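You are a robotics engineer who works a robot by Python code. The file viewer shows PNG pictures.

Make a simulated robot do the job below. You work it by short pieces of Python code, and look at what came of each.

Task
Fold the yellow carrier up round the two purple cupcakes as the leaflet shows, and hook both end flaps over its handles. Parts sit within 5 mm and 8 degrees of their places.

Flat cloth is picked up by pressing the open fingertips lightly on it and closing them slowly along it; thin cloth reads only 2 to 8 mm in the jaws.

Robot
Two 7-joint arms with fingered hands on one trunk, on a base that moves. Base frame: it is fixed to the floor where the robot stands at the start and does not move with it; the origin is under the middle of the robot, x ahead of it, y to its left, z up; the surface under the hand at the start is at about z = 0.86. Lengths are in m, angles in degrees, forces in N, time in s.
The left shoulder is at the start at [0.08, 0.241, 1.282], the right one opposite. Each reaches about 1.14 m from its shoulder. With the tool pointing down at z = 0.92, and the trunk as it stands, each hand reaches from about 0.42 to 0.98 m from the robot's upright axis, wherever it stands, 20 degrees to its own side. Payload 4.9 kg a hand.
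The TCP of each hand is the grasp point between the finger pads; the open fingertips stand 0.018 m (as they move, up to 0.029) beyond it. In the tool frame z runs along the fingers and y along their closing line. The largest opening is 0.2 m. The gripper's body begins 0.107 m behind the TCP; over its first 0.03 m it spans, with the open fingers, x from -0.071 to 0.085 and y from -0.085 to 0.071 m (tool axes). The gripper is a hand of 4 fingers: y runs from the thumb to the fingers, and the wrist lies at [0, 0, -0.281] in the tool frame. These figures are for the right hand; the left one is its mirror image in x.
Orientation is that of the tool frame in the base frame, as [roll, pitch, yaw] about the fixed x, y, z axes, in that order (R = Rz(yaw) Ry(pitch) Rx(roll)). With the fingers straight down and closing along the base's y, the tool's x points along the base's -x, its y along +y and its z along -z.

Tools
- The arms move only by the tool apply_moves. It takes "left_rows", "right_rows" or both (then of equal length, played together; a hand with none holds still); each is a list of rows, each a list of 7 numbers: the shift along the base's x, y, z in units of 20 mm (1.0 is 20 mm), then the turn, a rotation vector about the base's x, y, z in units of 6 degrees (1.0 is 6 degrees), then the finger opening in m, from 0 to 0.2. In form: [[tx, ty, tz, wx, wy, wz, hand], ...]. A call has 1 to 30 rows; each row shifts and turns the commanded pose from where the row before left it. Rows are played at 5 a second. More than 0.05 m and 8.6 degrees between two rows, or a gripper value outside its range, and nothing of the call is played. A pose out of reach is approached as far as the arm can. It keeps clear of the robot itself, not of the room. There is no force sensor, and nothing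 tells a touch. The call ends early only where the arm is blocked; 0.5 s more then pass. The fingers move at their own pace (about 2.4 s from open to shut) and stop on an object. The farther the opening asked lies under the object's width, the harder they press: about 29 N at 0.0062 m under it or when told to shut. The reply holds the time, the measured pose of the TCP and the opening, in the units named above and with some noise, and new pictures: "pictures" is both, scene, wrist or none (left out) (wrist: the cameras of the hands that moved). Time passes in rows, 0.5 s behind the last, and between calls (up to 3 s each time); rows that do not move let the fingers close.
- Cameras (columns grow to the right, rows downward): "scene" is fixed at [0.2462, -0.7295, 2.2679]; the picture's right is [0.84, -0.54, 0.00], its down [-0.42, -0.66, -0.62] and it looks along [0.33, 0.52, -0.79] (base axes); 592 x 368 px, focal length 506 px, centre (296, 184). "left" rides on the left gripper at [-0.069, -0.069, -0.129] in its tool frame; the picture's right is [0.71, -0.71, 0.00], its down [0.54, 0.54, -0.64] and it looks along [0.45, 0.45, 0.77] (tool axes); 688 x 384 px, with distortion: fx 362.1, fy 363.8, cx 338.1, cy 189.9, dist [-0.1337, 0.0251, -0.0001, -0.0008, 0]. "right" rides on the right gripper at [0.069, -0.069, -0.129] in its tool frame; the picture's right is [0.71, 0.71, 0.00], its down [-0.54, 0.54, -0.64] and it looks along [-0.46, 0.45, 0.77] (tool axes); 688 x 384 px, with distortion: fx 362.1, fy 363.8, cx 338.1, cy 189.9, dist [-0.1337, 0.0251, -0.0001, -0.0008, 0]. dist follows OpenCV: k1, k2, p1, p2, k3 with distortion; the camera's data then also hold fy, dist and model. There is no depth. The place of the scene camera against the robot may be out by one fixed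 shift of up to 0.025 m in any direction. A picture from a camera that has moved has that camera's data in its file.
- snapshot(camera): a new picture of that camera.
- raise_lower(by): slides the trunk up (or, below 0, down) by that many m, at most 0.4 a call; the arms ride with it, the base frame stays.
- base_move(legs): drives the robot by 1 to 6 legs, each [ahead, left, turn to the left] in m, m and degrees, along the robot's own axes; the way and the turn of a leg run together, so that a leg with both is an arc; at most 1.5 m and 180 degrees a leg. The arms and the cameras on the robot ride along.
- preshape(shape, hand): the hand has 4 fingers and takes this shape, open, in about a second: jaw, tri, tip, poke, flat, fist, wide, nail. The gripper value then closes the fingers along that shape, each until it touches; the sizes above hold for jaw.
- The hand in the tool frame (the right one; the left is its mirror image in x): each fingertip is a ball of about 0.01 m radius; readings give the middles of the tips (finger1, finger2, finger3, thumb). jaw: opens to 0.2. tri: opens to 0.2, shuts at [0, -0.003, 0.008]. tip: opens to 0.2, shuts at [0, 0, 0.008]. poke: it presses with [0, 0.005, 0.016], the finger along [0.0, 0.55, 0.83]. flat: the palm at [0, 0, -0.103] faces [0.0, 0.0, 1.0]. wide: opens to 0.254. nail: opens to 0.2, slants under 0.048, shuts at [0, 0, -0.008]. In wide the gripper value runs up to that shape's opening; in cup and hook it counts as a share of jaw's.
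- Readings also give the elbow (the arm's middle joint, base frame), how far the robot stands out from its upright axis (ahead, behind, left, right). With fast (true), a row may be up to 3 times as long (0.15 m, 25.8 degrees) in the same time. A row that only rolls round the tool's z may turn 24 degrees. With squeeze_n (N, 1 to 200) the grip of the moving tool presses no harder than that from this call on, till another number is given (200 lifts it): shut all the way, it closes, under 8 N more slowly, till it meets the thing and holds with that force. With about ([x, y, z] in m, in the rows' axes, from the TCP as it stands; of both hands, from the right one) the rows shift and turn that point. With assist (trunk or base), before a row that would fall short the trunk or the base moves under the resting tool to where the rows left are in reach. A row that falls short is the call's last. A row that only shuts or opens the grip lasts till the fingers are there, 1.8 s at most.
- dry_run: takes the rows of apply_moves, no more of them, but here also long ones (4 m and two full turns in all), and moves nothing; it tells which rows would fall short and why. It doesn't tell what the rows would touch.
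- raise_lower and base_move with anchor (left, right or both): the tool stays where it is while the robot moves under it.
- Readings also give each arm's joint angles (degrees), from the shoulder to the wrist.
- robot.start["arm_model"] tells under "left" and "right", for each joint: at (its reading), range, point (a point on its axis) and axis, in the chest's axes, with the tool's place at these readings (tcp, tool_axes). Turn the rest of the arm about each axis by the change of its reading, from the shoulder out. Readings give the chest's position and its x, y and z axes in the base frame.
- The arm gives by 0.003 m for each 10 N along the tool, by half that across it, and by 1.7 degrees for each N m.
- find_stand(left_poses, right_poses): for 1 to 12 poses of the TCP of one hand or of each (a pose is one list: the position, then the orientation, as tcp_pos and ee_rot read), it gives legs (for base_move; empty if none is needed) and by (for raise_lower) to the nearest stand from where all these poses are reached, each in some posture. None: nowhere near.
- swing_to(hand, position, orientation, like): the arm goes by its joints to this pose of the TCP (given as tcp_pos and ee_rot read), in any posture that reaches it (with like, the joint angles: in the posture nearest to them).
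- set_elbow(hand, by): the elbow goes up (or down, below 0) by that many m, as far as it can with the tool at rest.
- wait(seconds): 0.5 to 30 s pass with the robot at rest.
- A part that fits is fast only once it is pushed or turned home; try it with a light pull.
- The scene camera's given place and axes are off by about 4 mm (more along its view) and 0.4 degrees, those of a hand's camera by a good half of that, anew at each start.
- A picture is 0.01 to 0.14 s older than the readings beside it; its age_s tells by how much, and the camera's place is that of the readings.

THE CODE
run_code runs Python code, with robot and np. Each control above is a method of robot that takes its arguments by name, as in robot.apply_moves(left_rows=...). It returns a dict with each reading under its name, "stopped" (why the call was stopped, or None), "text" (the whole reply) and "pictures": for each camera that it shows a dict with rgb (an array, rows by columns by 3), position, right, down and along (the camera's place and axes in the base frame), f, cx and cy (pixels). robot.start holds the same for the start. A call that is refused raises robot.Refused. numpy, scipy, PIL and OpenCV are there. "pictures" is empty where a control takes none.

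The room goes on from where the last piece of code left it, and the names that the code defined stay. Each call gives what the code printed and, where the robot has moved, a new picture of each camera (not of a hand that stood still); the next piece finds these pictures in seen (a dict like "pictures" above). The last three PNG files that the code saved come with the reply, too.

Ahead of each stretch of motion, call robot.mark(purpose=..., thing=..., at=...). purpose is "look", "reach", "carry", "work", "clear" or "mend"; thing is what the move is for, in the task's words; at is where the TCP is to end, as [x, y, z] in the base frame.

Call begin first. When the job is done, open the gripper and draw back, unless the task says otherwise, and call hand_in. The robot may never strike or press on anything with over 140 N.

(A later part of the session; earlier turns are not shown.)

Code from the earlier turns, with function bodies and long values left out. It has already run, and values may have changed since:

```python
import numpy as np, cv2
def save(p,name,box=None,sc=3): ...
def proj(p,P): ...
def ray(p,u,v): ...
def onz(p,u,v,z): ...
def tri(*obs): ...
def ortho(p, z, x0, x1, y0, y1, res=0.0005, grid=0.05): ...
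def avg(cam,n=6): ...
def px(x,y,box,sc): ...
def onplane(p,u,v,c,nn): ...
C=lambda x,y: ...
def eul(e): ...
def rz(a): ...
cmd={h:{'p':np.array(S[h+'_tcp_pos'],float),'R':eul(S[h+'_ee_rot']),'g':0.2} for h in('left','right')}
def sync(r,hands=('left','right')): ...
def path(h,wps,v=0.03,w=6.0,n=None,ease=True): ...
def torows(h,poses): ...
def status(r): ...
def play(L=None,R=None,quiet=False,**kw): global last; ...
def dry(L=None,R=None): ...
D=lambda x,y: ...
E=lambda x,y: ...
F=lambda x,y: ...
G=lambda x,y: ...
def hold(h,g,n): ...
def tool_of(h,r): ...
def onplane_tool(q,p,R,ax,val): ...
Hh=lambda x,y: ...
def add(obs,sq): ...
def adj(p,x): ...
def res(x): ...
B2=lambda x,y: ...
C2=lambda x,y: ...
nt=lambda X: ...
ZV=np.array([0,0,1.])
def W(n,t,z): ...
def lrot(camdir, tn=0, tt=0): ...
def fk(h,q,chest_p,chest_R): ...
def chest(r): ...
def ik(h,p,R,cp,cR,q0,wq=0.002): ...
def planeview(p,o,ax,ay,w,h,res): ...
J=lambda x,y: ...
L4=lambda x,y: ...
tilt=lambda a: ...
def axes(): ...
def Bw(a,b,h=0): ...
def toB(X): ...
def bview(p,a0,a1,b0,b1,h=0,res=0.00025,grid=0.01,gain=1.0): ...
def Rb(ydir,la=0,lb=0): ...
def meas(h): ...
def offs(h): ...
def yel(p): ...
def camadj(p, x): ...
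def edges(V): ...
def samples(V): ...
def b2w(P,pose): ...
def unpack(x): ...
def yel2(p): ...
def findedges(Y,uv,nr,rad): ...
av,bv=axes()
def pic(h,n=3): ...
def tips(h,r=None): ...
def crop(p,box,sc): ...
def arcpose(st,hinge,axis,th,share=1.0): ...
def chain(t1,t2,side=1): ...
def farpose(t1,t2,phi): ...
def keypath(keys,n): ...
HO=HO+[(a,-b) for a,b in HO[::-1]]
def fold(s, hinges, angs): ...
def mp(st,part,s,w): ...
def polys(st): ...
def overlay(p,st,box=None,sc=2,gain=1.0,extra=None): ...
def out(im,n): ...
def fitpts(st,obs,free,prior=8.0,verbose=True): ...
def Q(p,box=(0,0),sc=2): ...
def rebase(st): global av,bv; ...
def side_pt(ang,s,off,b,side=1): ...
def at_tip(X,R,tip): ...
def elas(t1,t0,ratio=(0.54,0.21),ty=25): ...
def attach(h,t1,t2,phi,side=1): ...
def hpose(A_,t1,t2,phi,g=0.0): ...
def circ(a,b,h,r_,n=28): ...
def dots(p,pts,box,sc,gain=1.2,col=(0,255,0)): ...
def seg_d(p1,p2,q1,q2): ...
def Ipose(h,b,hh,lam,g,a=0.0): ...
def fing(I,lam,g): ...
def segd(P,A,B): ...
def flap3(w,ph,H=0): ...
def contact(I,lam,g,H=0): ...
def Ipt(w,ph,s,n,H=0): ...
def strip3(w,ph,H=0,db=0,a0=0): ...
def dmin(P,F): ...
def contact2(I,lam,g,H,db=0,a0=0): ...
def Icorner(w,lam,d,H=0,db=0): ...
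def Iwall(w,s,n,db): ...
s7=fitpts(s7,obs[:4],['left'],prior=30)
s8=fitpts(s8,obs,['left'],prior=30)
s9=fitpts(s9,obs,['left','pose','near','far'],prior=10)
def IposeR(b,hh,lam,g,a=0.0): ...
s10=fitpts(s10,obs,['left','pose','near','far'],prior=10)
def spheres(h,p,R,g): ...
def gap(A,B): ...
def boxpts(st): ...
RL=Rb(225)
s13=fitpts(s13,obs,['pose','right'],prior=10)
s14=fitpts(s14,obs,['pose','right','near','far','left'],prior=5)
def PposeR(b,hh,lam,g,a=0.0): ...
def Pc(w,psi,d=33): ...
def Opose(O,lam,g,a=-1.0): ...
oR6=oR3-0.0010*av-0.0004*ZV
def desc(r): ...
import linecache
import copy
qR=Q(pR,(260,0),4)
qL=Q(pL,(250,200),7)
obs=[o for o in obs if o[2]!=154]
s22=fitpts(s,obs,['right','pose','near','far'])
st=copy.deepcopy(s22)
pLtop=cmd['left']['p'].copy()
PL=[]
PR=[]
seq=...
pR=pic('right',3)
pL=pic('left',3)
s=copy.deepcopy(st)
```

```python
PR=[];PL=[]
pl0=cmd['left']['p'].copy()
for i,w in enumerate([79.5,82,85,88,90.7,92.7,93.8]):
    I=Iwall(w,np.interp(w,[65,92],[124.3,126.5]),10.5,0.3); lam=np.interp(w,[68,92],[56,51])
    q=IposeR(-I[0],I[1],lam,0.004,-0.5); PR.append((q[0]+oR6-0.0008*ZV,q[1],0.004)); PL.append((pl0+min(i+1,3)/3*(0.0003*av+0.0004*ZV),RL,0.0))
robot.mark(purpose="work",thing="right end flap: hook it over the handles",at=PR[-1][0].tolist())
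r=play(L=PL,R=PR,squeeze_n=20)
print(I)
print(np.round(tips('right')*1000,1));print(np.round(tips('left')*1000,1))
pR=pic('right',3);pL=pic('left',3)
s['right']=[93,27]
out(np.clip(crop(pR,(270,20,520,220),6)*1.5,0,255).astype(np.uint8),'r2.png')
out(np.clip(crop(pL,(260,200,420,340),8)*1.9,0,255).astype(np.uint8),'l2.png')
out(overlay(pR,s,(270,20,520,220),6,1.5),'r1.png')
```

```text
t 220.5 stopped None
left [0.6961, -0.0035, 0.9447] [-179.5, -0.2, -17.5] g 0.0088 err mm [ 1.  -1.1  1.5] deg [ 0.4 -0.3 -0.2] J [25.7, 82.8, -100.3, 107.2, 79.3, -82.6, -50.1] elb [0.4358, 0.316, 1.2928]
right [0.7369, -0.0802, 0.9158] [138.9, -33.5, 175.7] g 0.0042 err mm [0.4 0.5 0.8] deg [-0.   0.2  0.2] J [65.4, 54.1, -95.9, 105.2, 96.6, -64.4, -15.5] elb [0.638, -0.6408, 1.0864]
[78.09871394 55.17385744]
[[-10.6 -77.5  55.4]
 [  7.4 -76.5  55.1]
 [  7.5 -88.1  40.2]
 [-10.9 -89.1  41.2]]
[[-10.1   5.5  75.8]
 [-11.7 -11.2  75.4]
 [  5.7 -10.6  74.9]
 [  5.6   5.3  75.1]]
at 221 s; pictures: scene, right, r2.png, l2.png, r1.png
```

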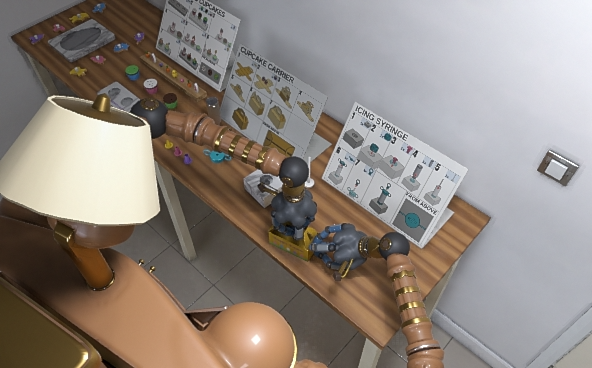

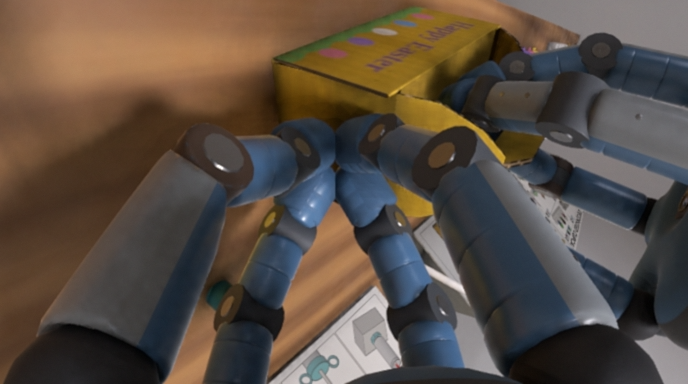

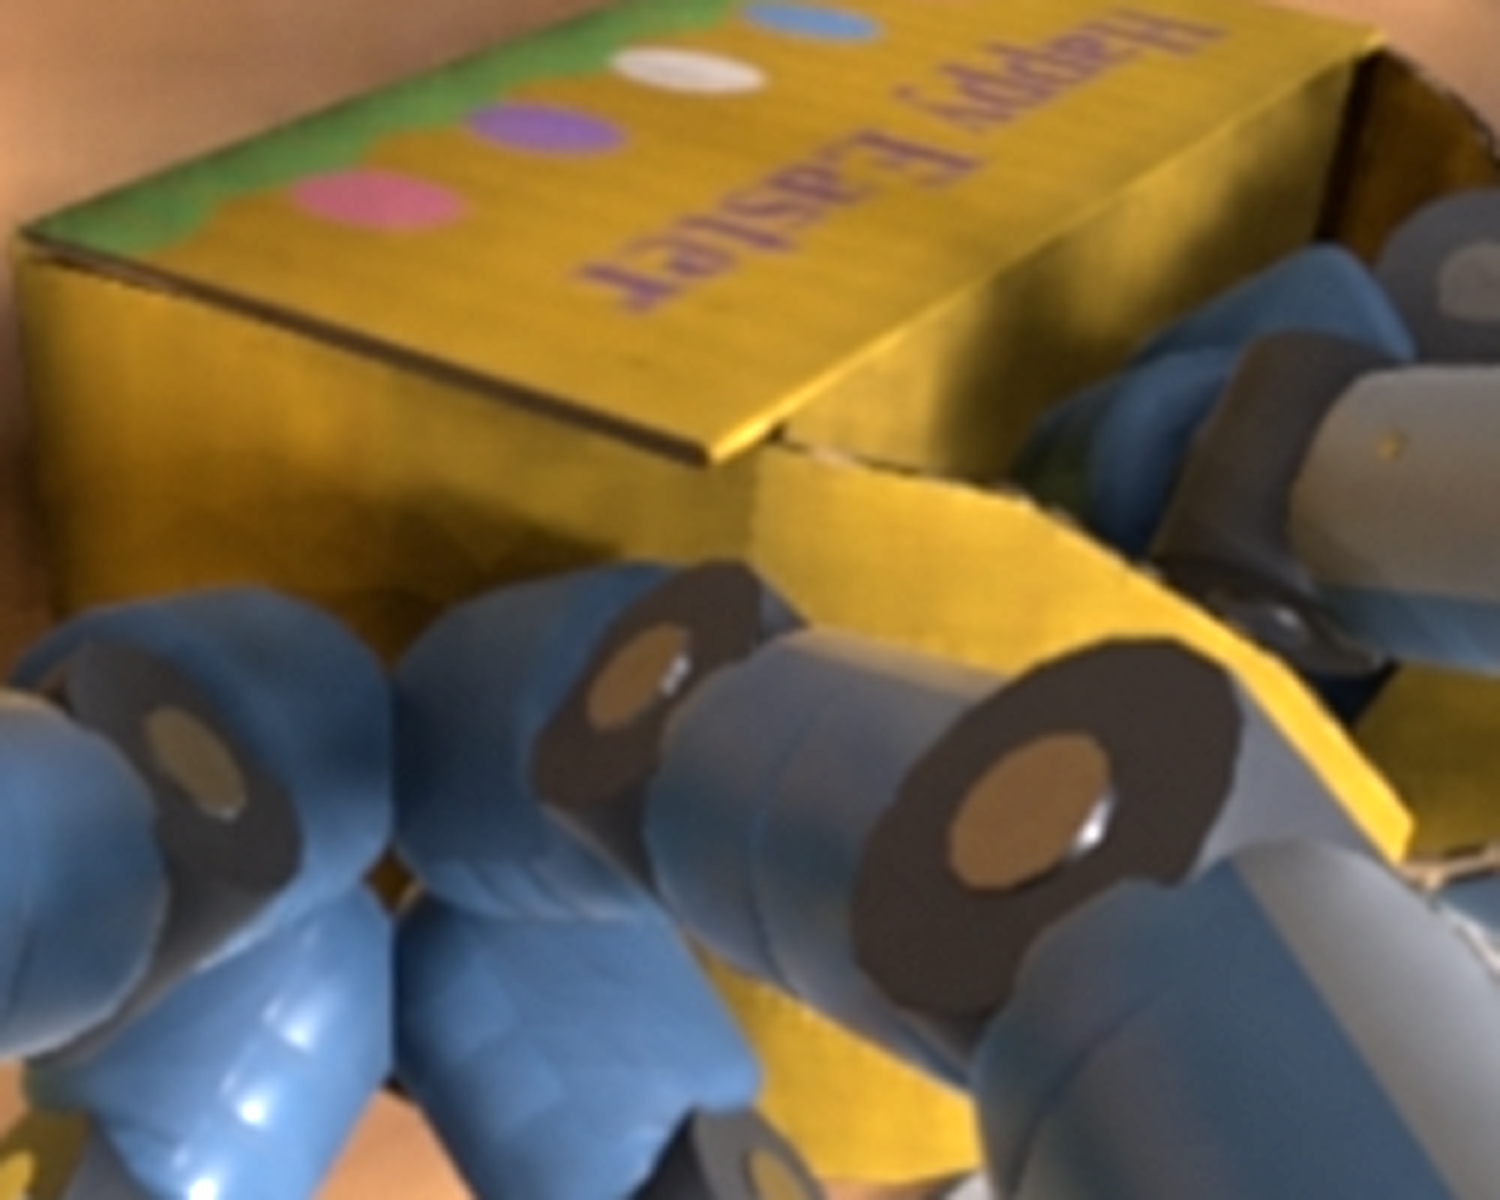

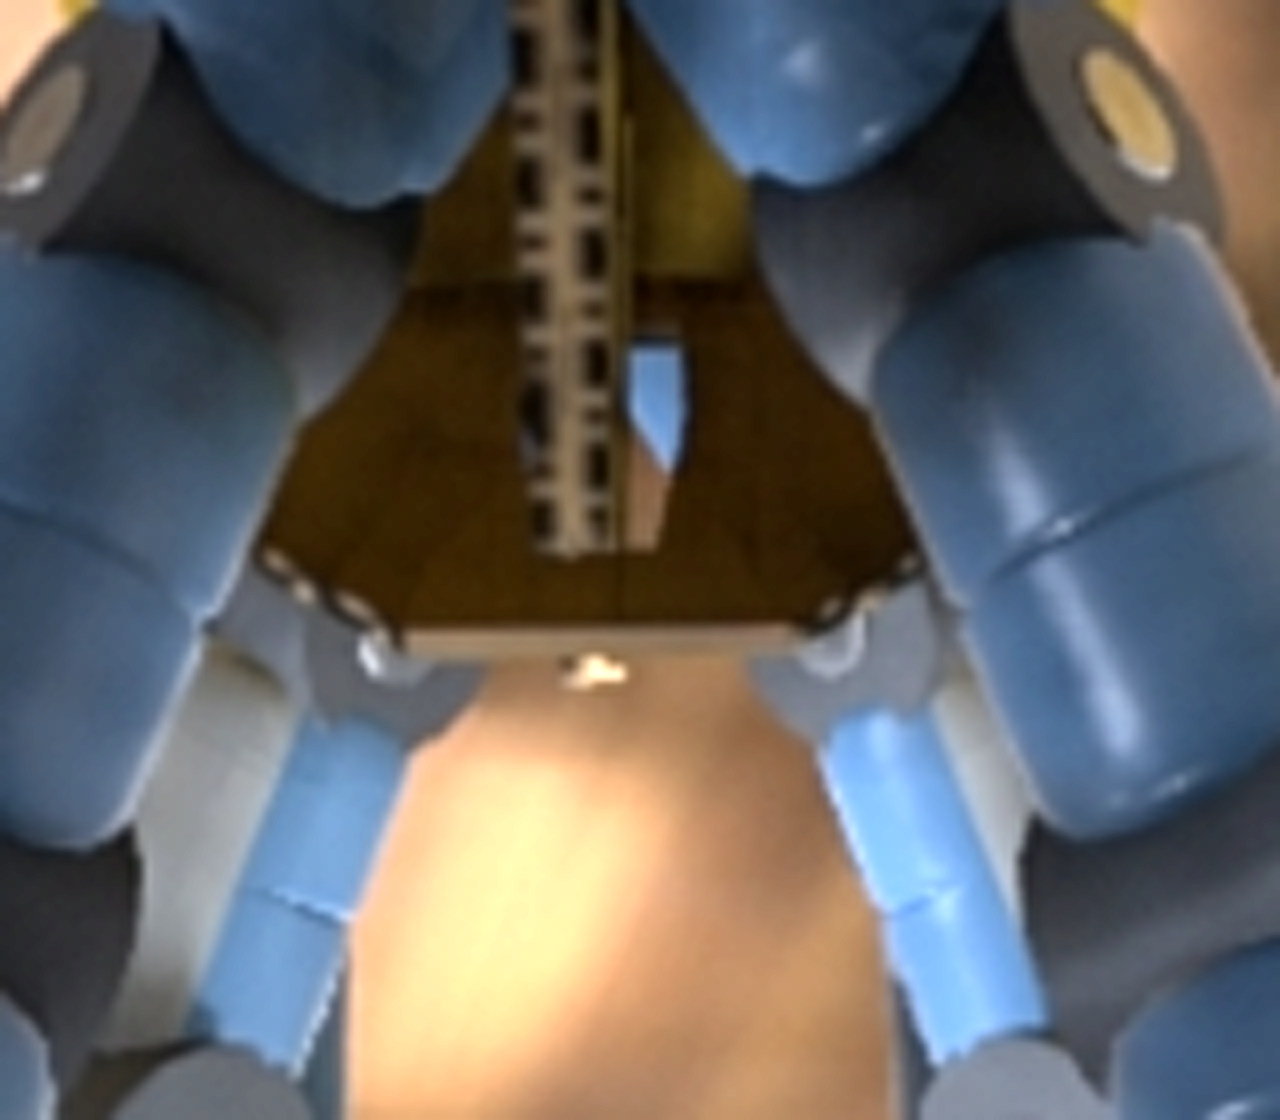

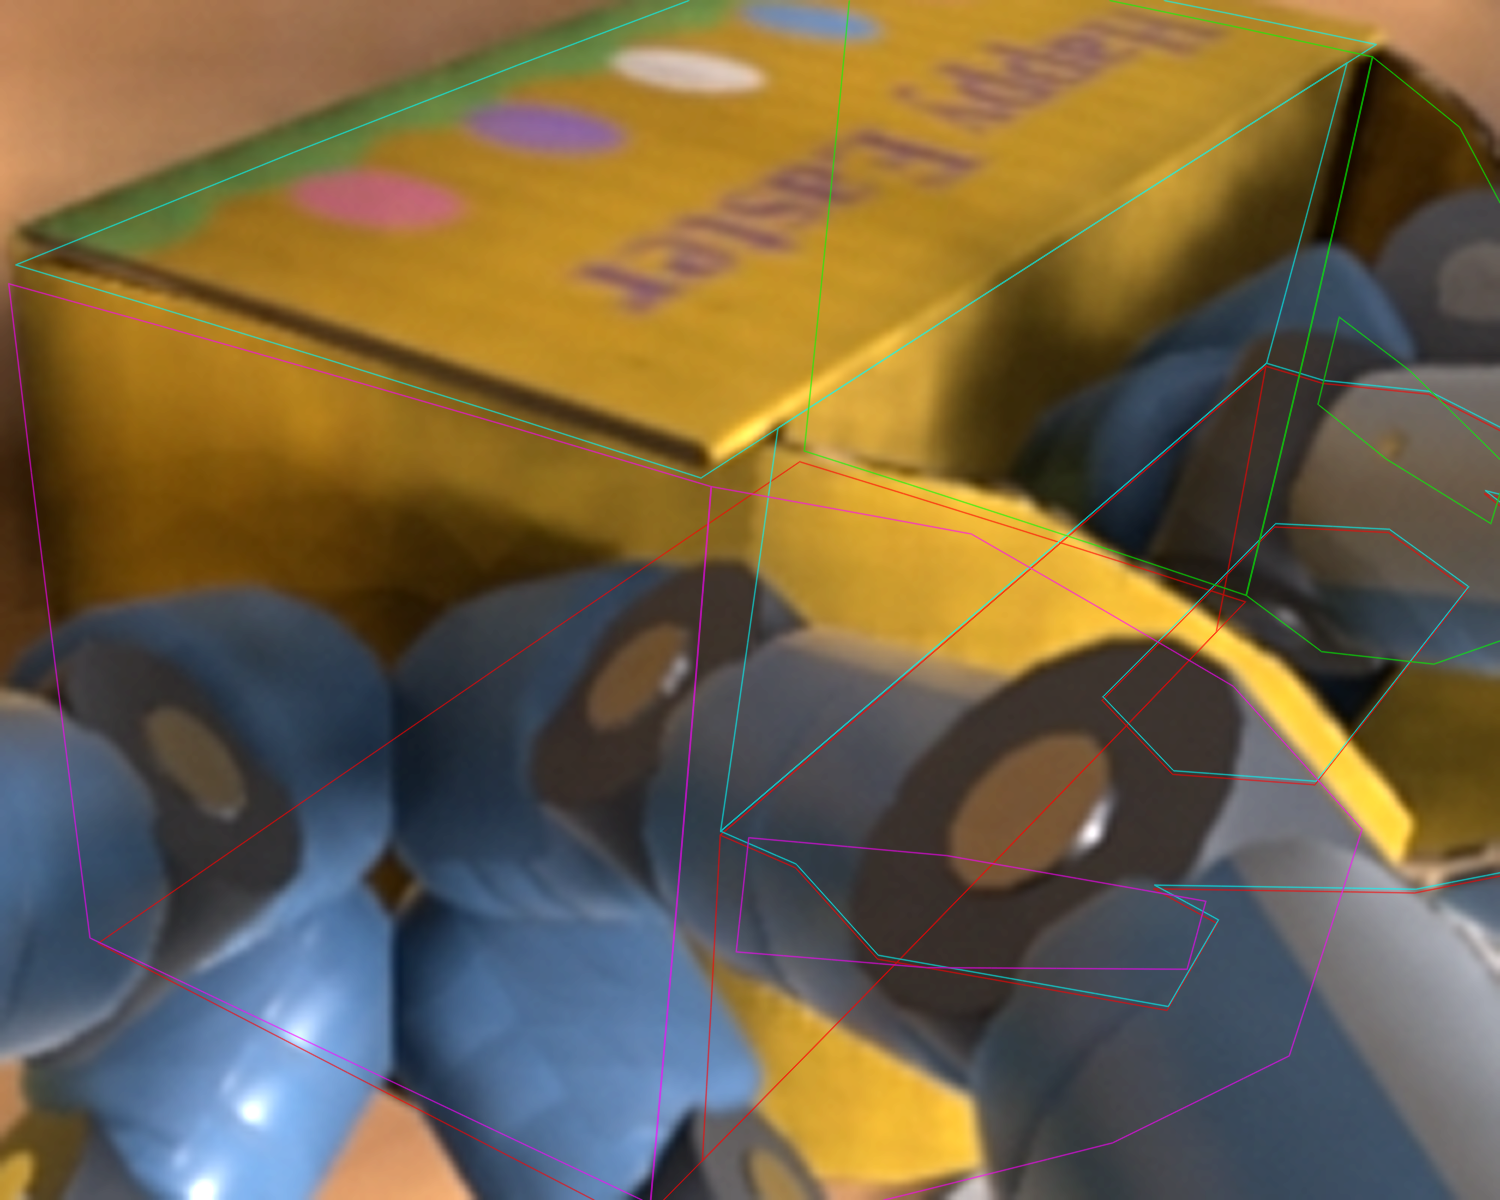

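```python
qR=Q(pR,(270,20),6); qL=Q(pL,(260,200),8)
obs=[(qR(708,458),'near',102,-70),(qR(20,240),'near',35.5,-70),(qR(1383,42),'near',102,70),(qR(1030,497),'right',154.9,-32.1),(qR(1283,655),'right',174.9,-22),(qR(1414,820),'right',186.9,-11),
(qL(405,640),'right',186.9,-11),(qL(806,636),'right',186.9,11),(qL(600,552),'right',177,0),(qL(683,335),'right',142,5.5),(qL(578,686),'near',174.5,-57.8),(qL(615,683),'far',174.5,-57.8)]
s23=fitpts(s,obs,['right','pose','near','far'],prior=4)
print([(toB(mp(s23,'right',x,0))*1000).round(1) for x in(71,137,142,177,187)])
for sd in('near','far'): print([(toB(mp(s23,sd,*v))*1000).round(1) for v in HO[10:15]])
out(overlay(pL,s23,(290,220,390,300),14,1.9),'l1.png')
out(np.clip(crop(pL,(305,250,365,295),22)*2.2,0,255).astype(np.uint8),'l2.png')
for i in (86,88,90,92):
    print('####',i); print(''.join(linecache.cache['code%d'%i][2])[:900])
print({k:(np.round(v['left'],1).tolist(),np.round(v['pose'],1).tolist()) for k,v in dict(s7=s7,s8=s8,s9=s9,s10=s10).items()})
print({k:(np.round(v['right'],1).tolist(),np.round(v['pose'],1).tolist()) for k,v in dict(s13=s13,s14=s14).items()})
```

```text
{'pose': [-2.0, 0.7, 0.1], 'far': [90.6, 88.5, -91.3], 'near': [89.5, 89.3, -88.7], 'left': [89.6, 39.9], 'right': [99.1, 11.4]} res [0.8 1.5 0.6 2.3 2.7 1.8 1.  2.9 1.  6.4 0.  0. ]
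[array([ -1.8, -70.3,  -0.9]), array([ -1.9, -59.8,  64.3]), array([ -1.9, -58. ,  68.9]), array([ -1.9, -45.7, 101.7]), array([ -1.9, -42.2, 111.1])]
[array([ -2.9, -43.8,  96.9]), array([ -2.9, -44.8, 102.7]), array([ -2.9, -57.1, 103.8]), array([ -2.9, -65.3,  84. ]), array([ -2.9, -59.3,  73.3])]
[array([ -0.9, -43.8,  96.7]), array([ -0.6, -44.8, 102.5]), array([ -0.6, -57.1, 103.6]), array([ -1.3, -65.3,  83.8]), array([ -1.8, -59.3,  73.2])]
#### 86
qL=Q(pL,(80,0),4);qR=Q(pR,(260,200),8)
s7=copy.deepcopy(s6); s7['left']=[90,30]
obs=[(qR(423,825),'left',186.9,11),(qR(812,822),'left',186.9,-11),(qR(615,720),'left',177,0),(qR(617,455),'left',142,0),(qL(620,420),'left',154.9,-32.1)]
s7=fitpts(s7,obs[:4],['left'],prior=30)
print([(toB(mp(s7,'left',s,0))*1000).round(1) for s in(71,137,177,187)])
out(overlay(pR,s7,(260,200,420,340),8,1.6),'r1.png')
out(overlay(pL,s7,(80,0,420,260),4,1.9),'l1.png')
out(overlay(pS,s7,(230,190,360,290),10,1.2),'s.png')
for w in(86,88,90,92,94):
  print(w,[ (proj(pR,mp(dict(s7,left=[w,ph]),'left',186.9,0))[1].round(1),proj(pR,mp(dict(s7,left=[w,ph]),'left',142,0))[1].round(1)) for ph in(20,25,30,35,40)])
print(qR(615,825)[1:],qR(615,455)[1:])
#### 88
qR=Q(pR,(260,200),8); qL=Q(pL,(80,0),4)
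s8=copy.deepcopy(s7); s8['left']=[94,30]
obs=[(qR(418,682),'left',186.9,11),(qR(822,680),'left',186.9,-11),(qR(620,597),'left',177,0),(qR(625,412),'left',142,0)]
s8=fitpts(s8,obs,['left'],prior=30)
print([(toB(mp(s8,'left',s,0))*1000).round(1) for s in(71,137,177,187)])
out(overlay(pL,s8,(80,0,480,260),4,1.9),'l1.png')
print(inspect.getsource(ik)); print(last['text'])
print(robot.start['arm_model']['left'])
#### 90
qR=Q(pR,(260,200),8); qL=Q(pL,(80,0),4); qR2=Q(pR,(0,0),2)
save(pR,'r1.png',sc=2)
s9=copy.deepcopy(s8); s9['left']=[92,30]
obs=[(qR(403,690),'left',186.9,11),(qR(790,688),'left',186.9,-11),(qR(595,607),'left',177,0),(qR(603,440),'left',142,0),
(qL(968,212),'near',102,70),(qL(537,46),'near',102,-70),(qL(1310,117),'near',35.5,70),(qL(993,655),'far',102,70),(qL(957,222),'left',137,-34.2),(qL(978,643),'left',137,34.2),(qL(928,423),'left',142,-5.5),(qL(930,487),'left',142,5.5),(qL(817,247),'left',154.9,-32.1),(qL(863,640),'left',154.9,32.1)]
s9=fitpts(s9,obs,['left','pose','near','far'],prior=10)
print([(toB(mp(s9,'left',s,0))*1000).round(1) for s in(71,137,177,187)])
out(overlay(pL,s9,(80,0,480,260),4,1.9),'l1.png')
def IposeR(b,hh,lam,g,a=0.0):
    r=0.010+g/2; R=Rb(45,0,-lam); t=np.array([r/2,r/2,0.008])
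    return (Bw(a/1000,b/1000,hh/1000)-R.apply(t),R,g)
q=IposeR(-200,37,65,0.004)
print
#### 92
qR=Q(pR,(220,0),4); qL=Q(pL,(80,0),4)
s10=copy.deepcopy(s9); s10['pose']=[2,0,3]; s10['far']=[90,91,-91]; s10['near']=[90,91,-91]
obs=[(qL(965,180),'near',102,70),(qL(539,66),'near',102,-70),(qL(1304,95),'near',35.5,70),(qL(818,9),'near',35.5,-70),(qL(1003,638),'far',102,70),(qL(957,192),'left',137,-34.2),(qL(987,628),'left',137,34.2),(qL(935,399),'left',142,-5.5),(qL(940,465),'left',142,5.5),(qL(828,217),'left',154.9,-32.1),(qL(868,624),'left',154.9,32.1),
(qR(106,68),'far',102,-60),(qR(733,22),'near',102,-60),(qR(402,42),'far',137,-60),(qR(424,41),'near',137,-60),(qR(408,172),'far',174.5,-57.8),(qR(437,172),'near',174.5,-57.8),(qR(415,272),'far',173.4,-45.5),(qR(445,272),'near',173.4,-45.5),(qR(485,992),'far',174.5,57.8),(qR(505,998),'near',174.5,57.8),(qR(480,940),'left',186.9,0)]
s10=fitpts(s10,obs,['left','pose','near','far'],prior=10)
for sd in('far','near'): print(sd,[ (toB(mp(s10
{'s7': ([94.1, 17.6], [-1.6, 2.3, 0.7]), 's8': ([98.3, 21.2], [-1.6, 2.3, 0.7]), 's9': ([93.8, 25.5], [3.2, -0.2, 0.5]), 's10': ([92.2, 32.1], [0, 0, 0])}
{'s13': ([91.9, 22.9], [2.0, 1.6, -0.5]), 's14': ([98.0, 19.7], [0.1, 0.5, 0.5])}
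at 221 s; pictures: l1.png, l2.png
```

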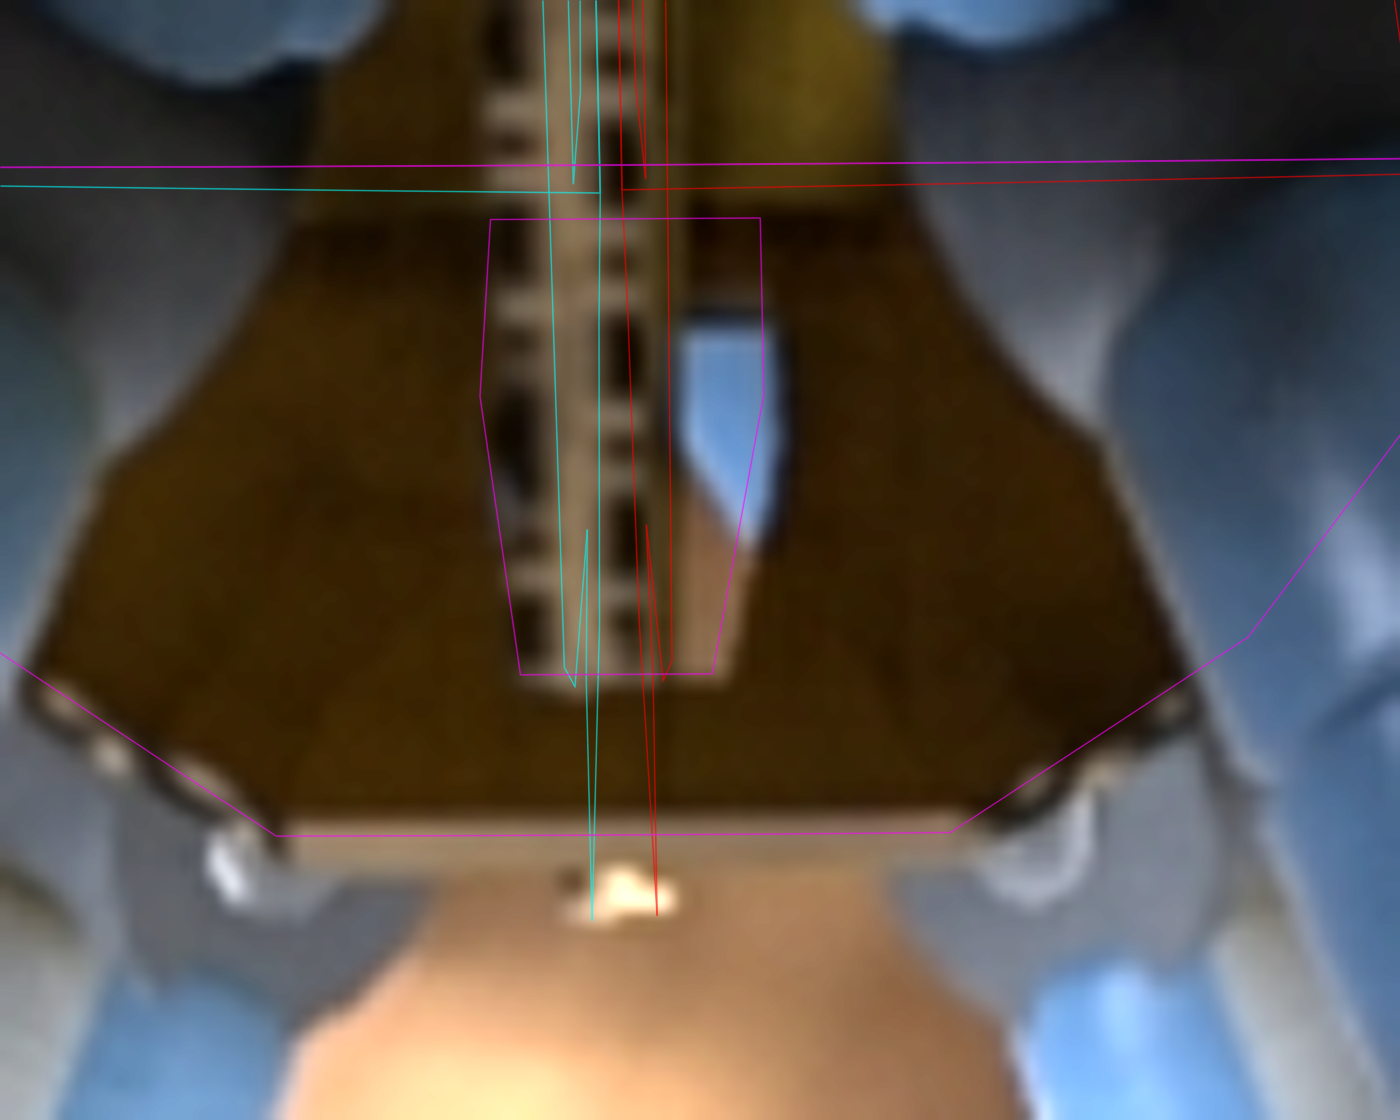

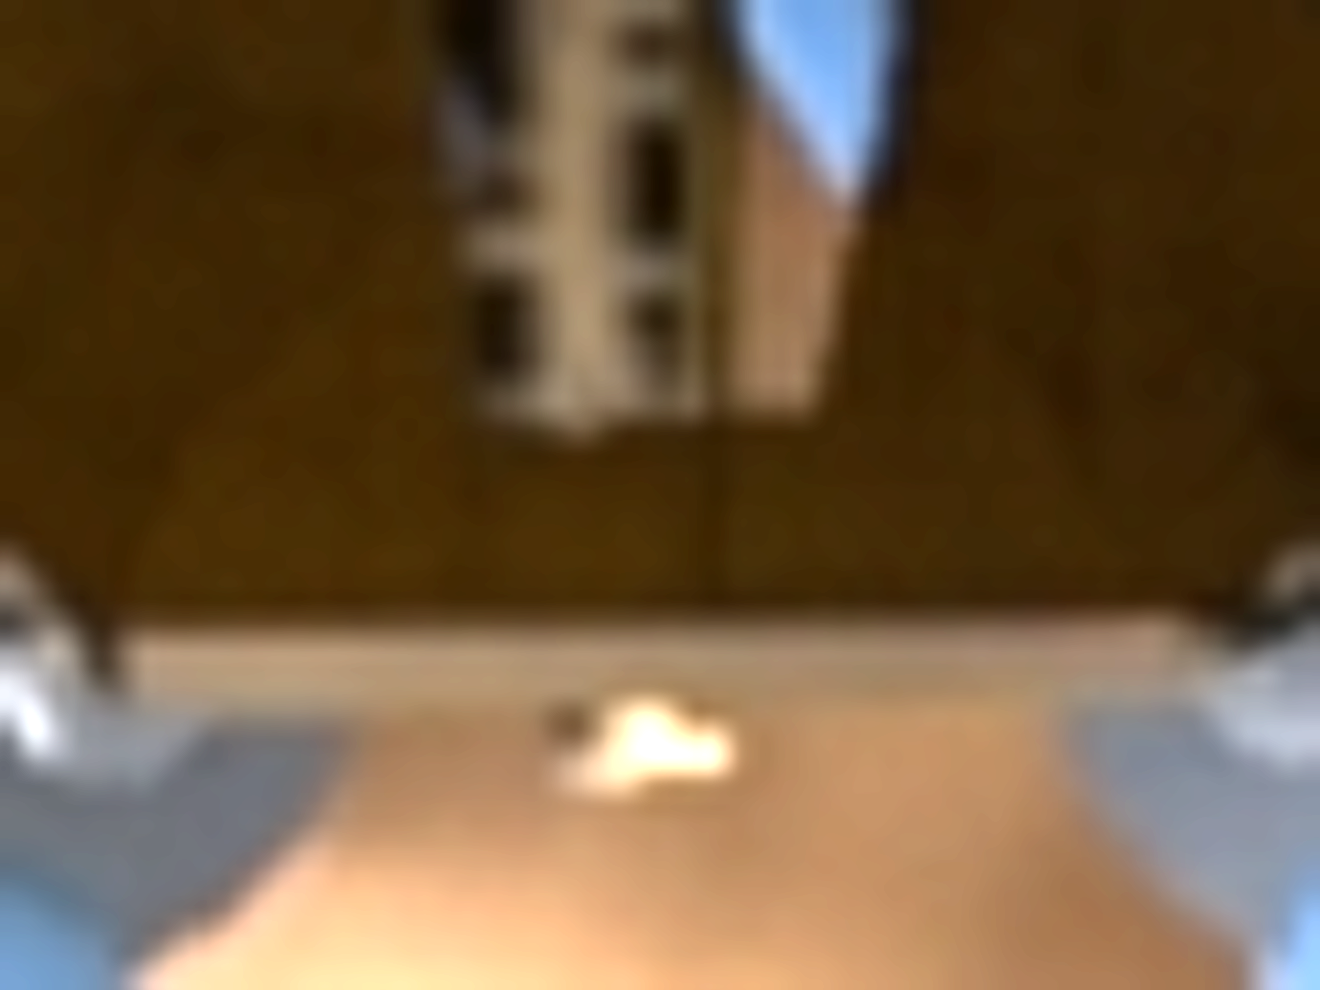

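```python
PR=[]
for b,hh in [(78.8,55.4),(79.8,55.8),(80.9,56.3),(82,57)]:
    q=IposeR(-b,hh,51,0.004,-0.5); PR.append((q[0]+oR6-0.0008*ZV,q[1],0.004))
robot.mark(purpose="work",thing="right end flap: let it settle in the notch",at=PR[-1][0].tolist())
r=play(R=PR,squeeze_n=20)
print(np.round(tips('right')*1000,1))
pL0=pL;pR0=pR
pR=pic('right',3);pL=pic('left',3)
out(np.clip(crop(pR,(270,20,520,220),6)*1.5,0,255).astype(np.uint8),'r2.png')
out(np.clip(crop(pL,(260,200,420,340),8)*1.9,0,255).astype(np.uint8),'l2.png')
```

```text
t 222.0 stopped None
left [0.6961, -0.0035, 0.9447] [-179.5, -0.2, -17.5] g 0.0088 err mm [ 1.  -1.1  1.5] deg [ 0.4 -0.3 -0.2] J [25.7, 82.8, -100.3, 107.2, 79.3, -82.6, -50.1] elb [0.4358, 0.316, 1.2928]
right [0.7386, -0.0836, 0.9168] [138.9, -33.5, 175.7] g 0.0044 err mm [ 0.3  0.5 -0. ] deg [-0.   0.2  0.2] J [65.7, 54.1, -95.8, 105.2, 96.8, -64.7, -15.8] elb [0.6339, -0.6385, 1.087]
[[-10.7 -81.3  56.4]
 [  7.6 -81.2  55.6]
 [  7.4 -91.9  41.2]
 [-11.  -92.9  42.2]]
at 222 s; pictures: scene, r2.png, l2.png
```

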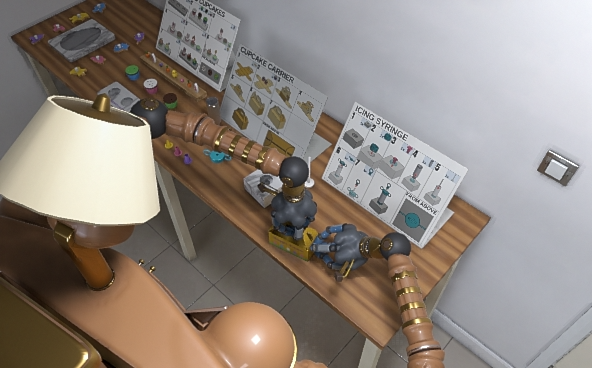

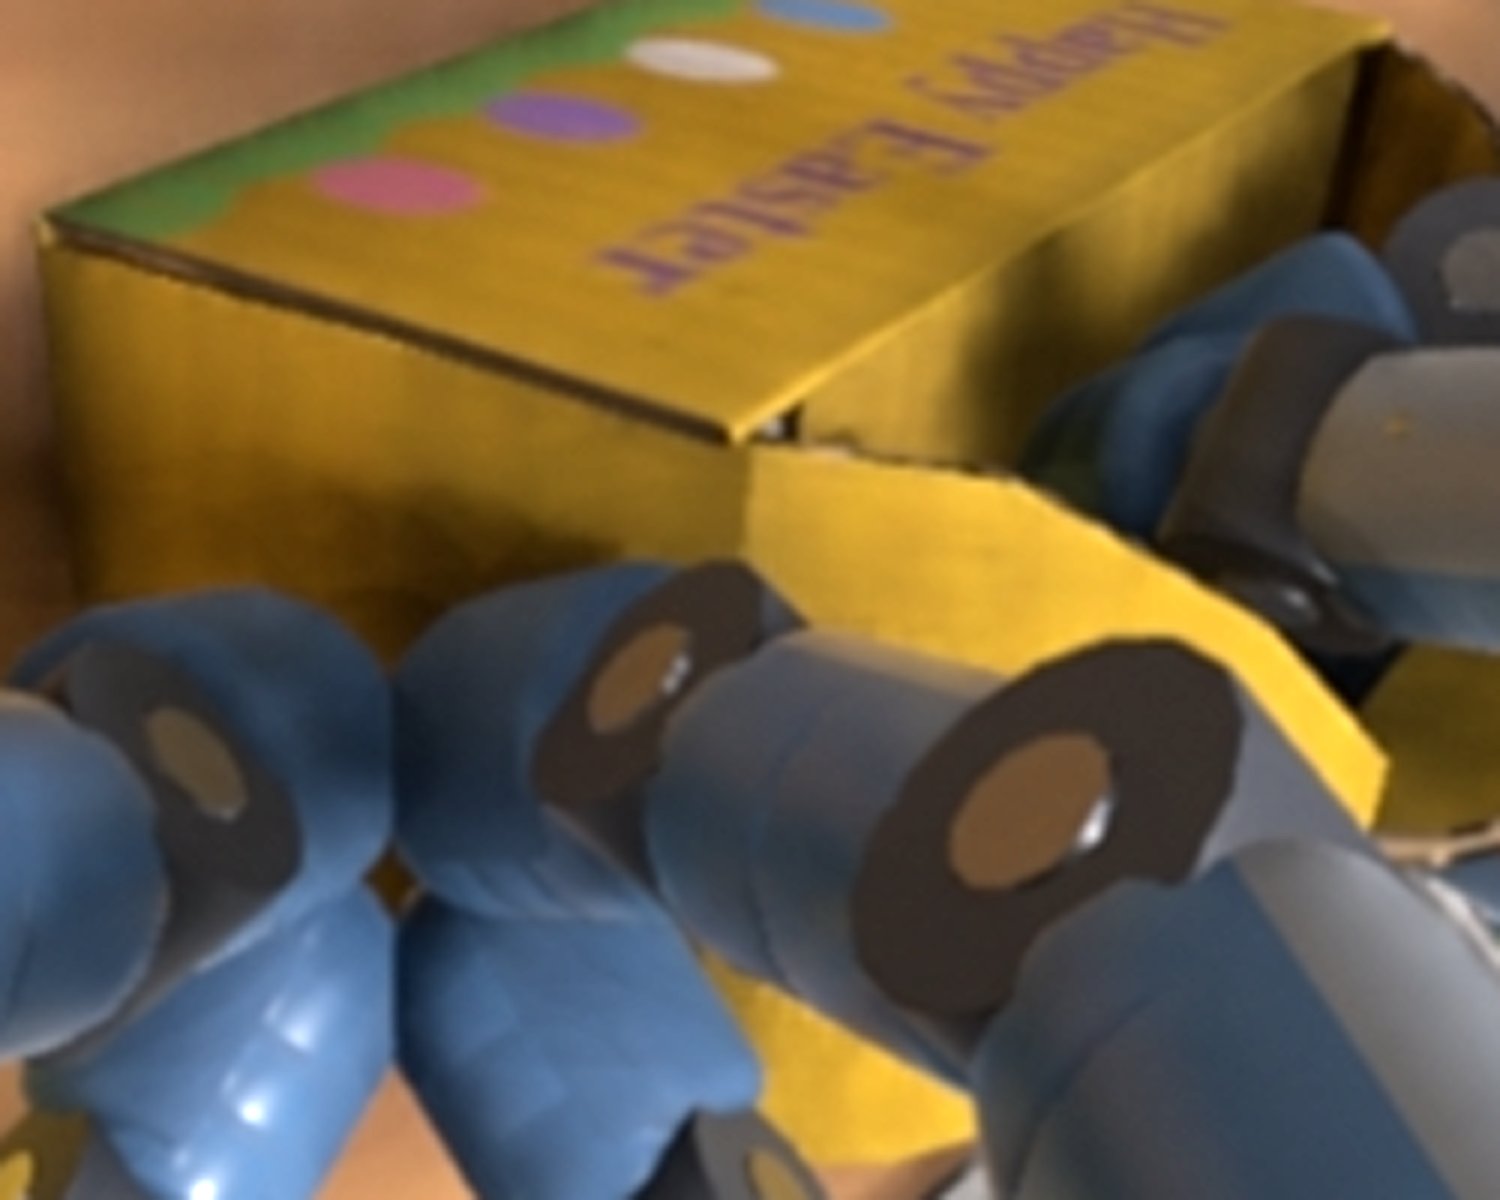

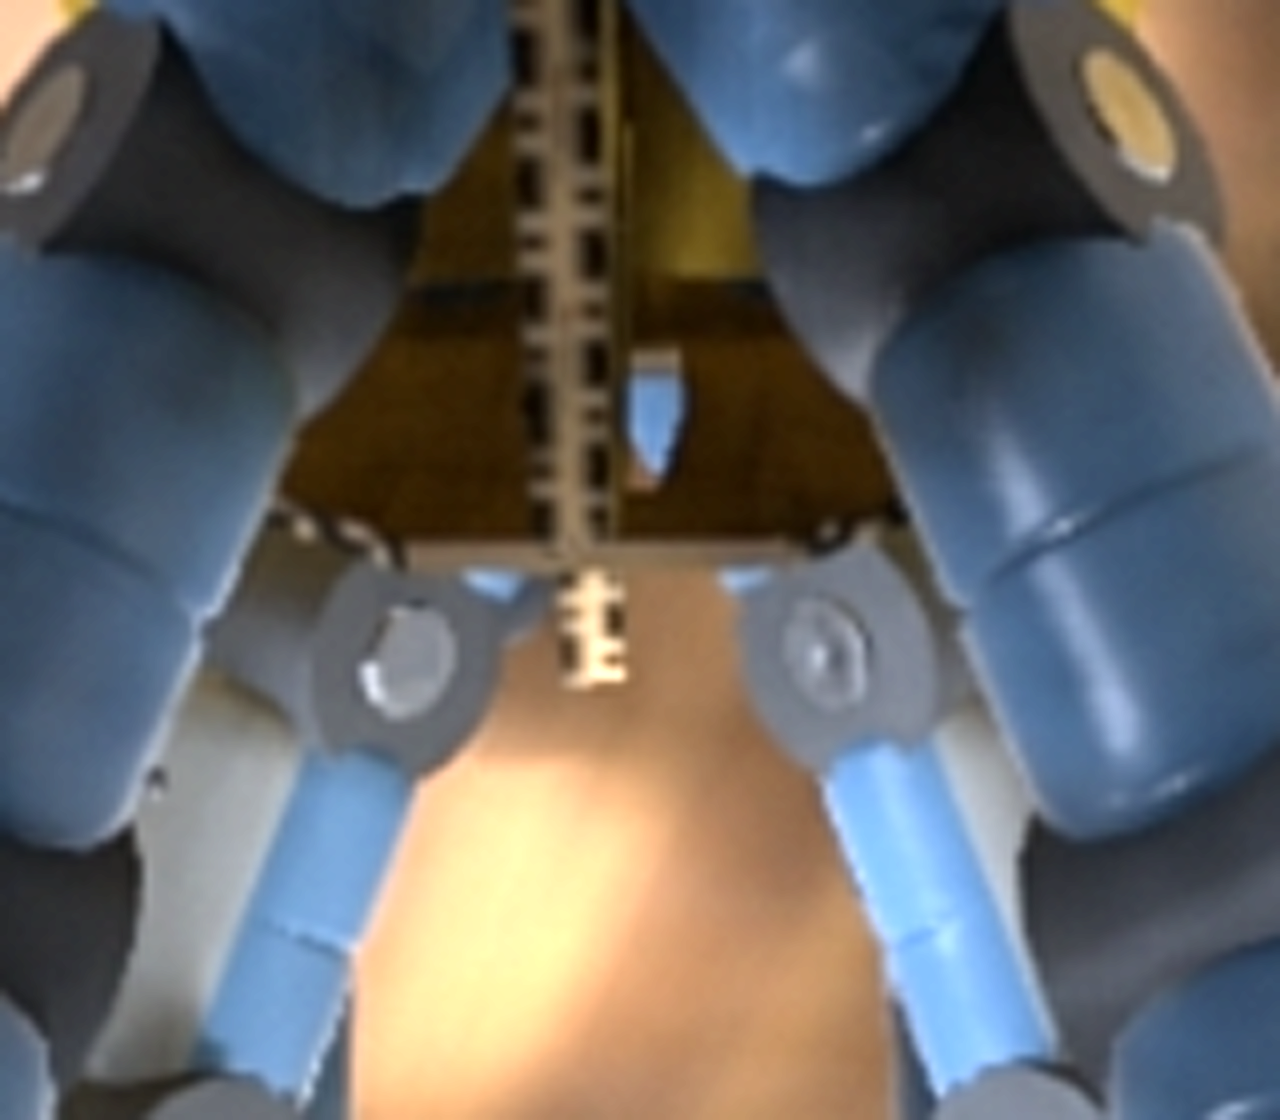

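```python
PR=[];PL=[];pl0=cmd['left']['p'].copy()
for b,hh,lam,g,up in [(83.2,57.4,51,.004,0),(84.6,57.8,51,.004,0.3),(86.3,58.2,51,.004,0.7),(89,59,51,.004,1.1),(94,61,51,.008,1.5),(103,66,51,.016,1.7),(115,75,51,.028,1.7),(126,85,51,.04,1.7),(134,93,51,.052,1.7),(137,97,51,.06,1.7)]:
    q=IposeR(-b,hh,lam,g,-0.5); PR.append((q[0]+oR6-0.0008*ZV,q[1],g)); PL.append((pl0+up/1000*ZV+up/1.7*0.0005*av,RL,0.0))
    print(round(gap(spheres('right',*q),boxpts(dict(s23,right=[90,38])))*1000,1),end=' ')
robot.mark(purpose="clear",thing="right end flap of the yellow carrier",at=PR[-1][0].tolist())
r=play(L=PL,R=PR,squeeze_n=20)
print(np.round(tips('left')*1000,1))
pR=pic('right',3);pL=pic('left',3)
out(np.clip(crop(pR,(200,0,600,260),4)*1.5,0,255).astype(np.uint8),'r2.png')
out(np.clip(crop(pL,(260,200,420,340),8)*1.9,0,255).astype(np.uint8),'l2.png')
```

```text
3.6 4.6 6.0 8.2 12.6 21.3 34.3 47.7 58.1 62.4 t 224.5 stopped None
left [0.6963, -0.004, 0.9449] [-179.6, 0.1, -17.5] g 0.0087 err mm [ 0.8 -1.8 -0. ] deg [ 0.4 -0.  -0.2] J [25.6, 82.7, -100.3, 107.1, 79.5, -82.6, -50.2] elb [0.4358, 0.316, 1.2928]
right [0.7704, -0.1429, 0.9399] [138.9, -33.5, 175.7] g 0.0564 err mm [ 0.7  1.  -1.6] deg [-0.   0.2  0.2] J [70.7, 56.5, -93.4, 104.5, 101.8, -69.9, -20.3] elb [0.622, -0.6755, 1.1028]
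[[-10.2   5.   76. ]
 [-11.8 -11.7  75.6]
 [  5.6 -11.1  75.1]
 [  5.5   4.8  75.3]]
at 224 s; pictures: scene, right, r2.png, l2.png
```

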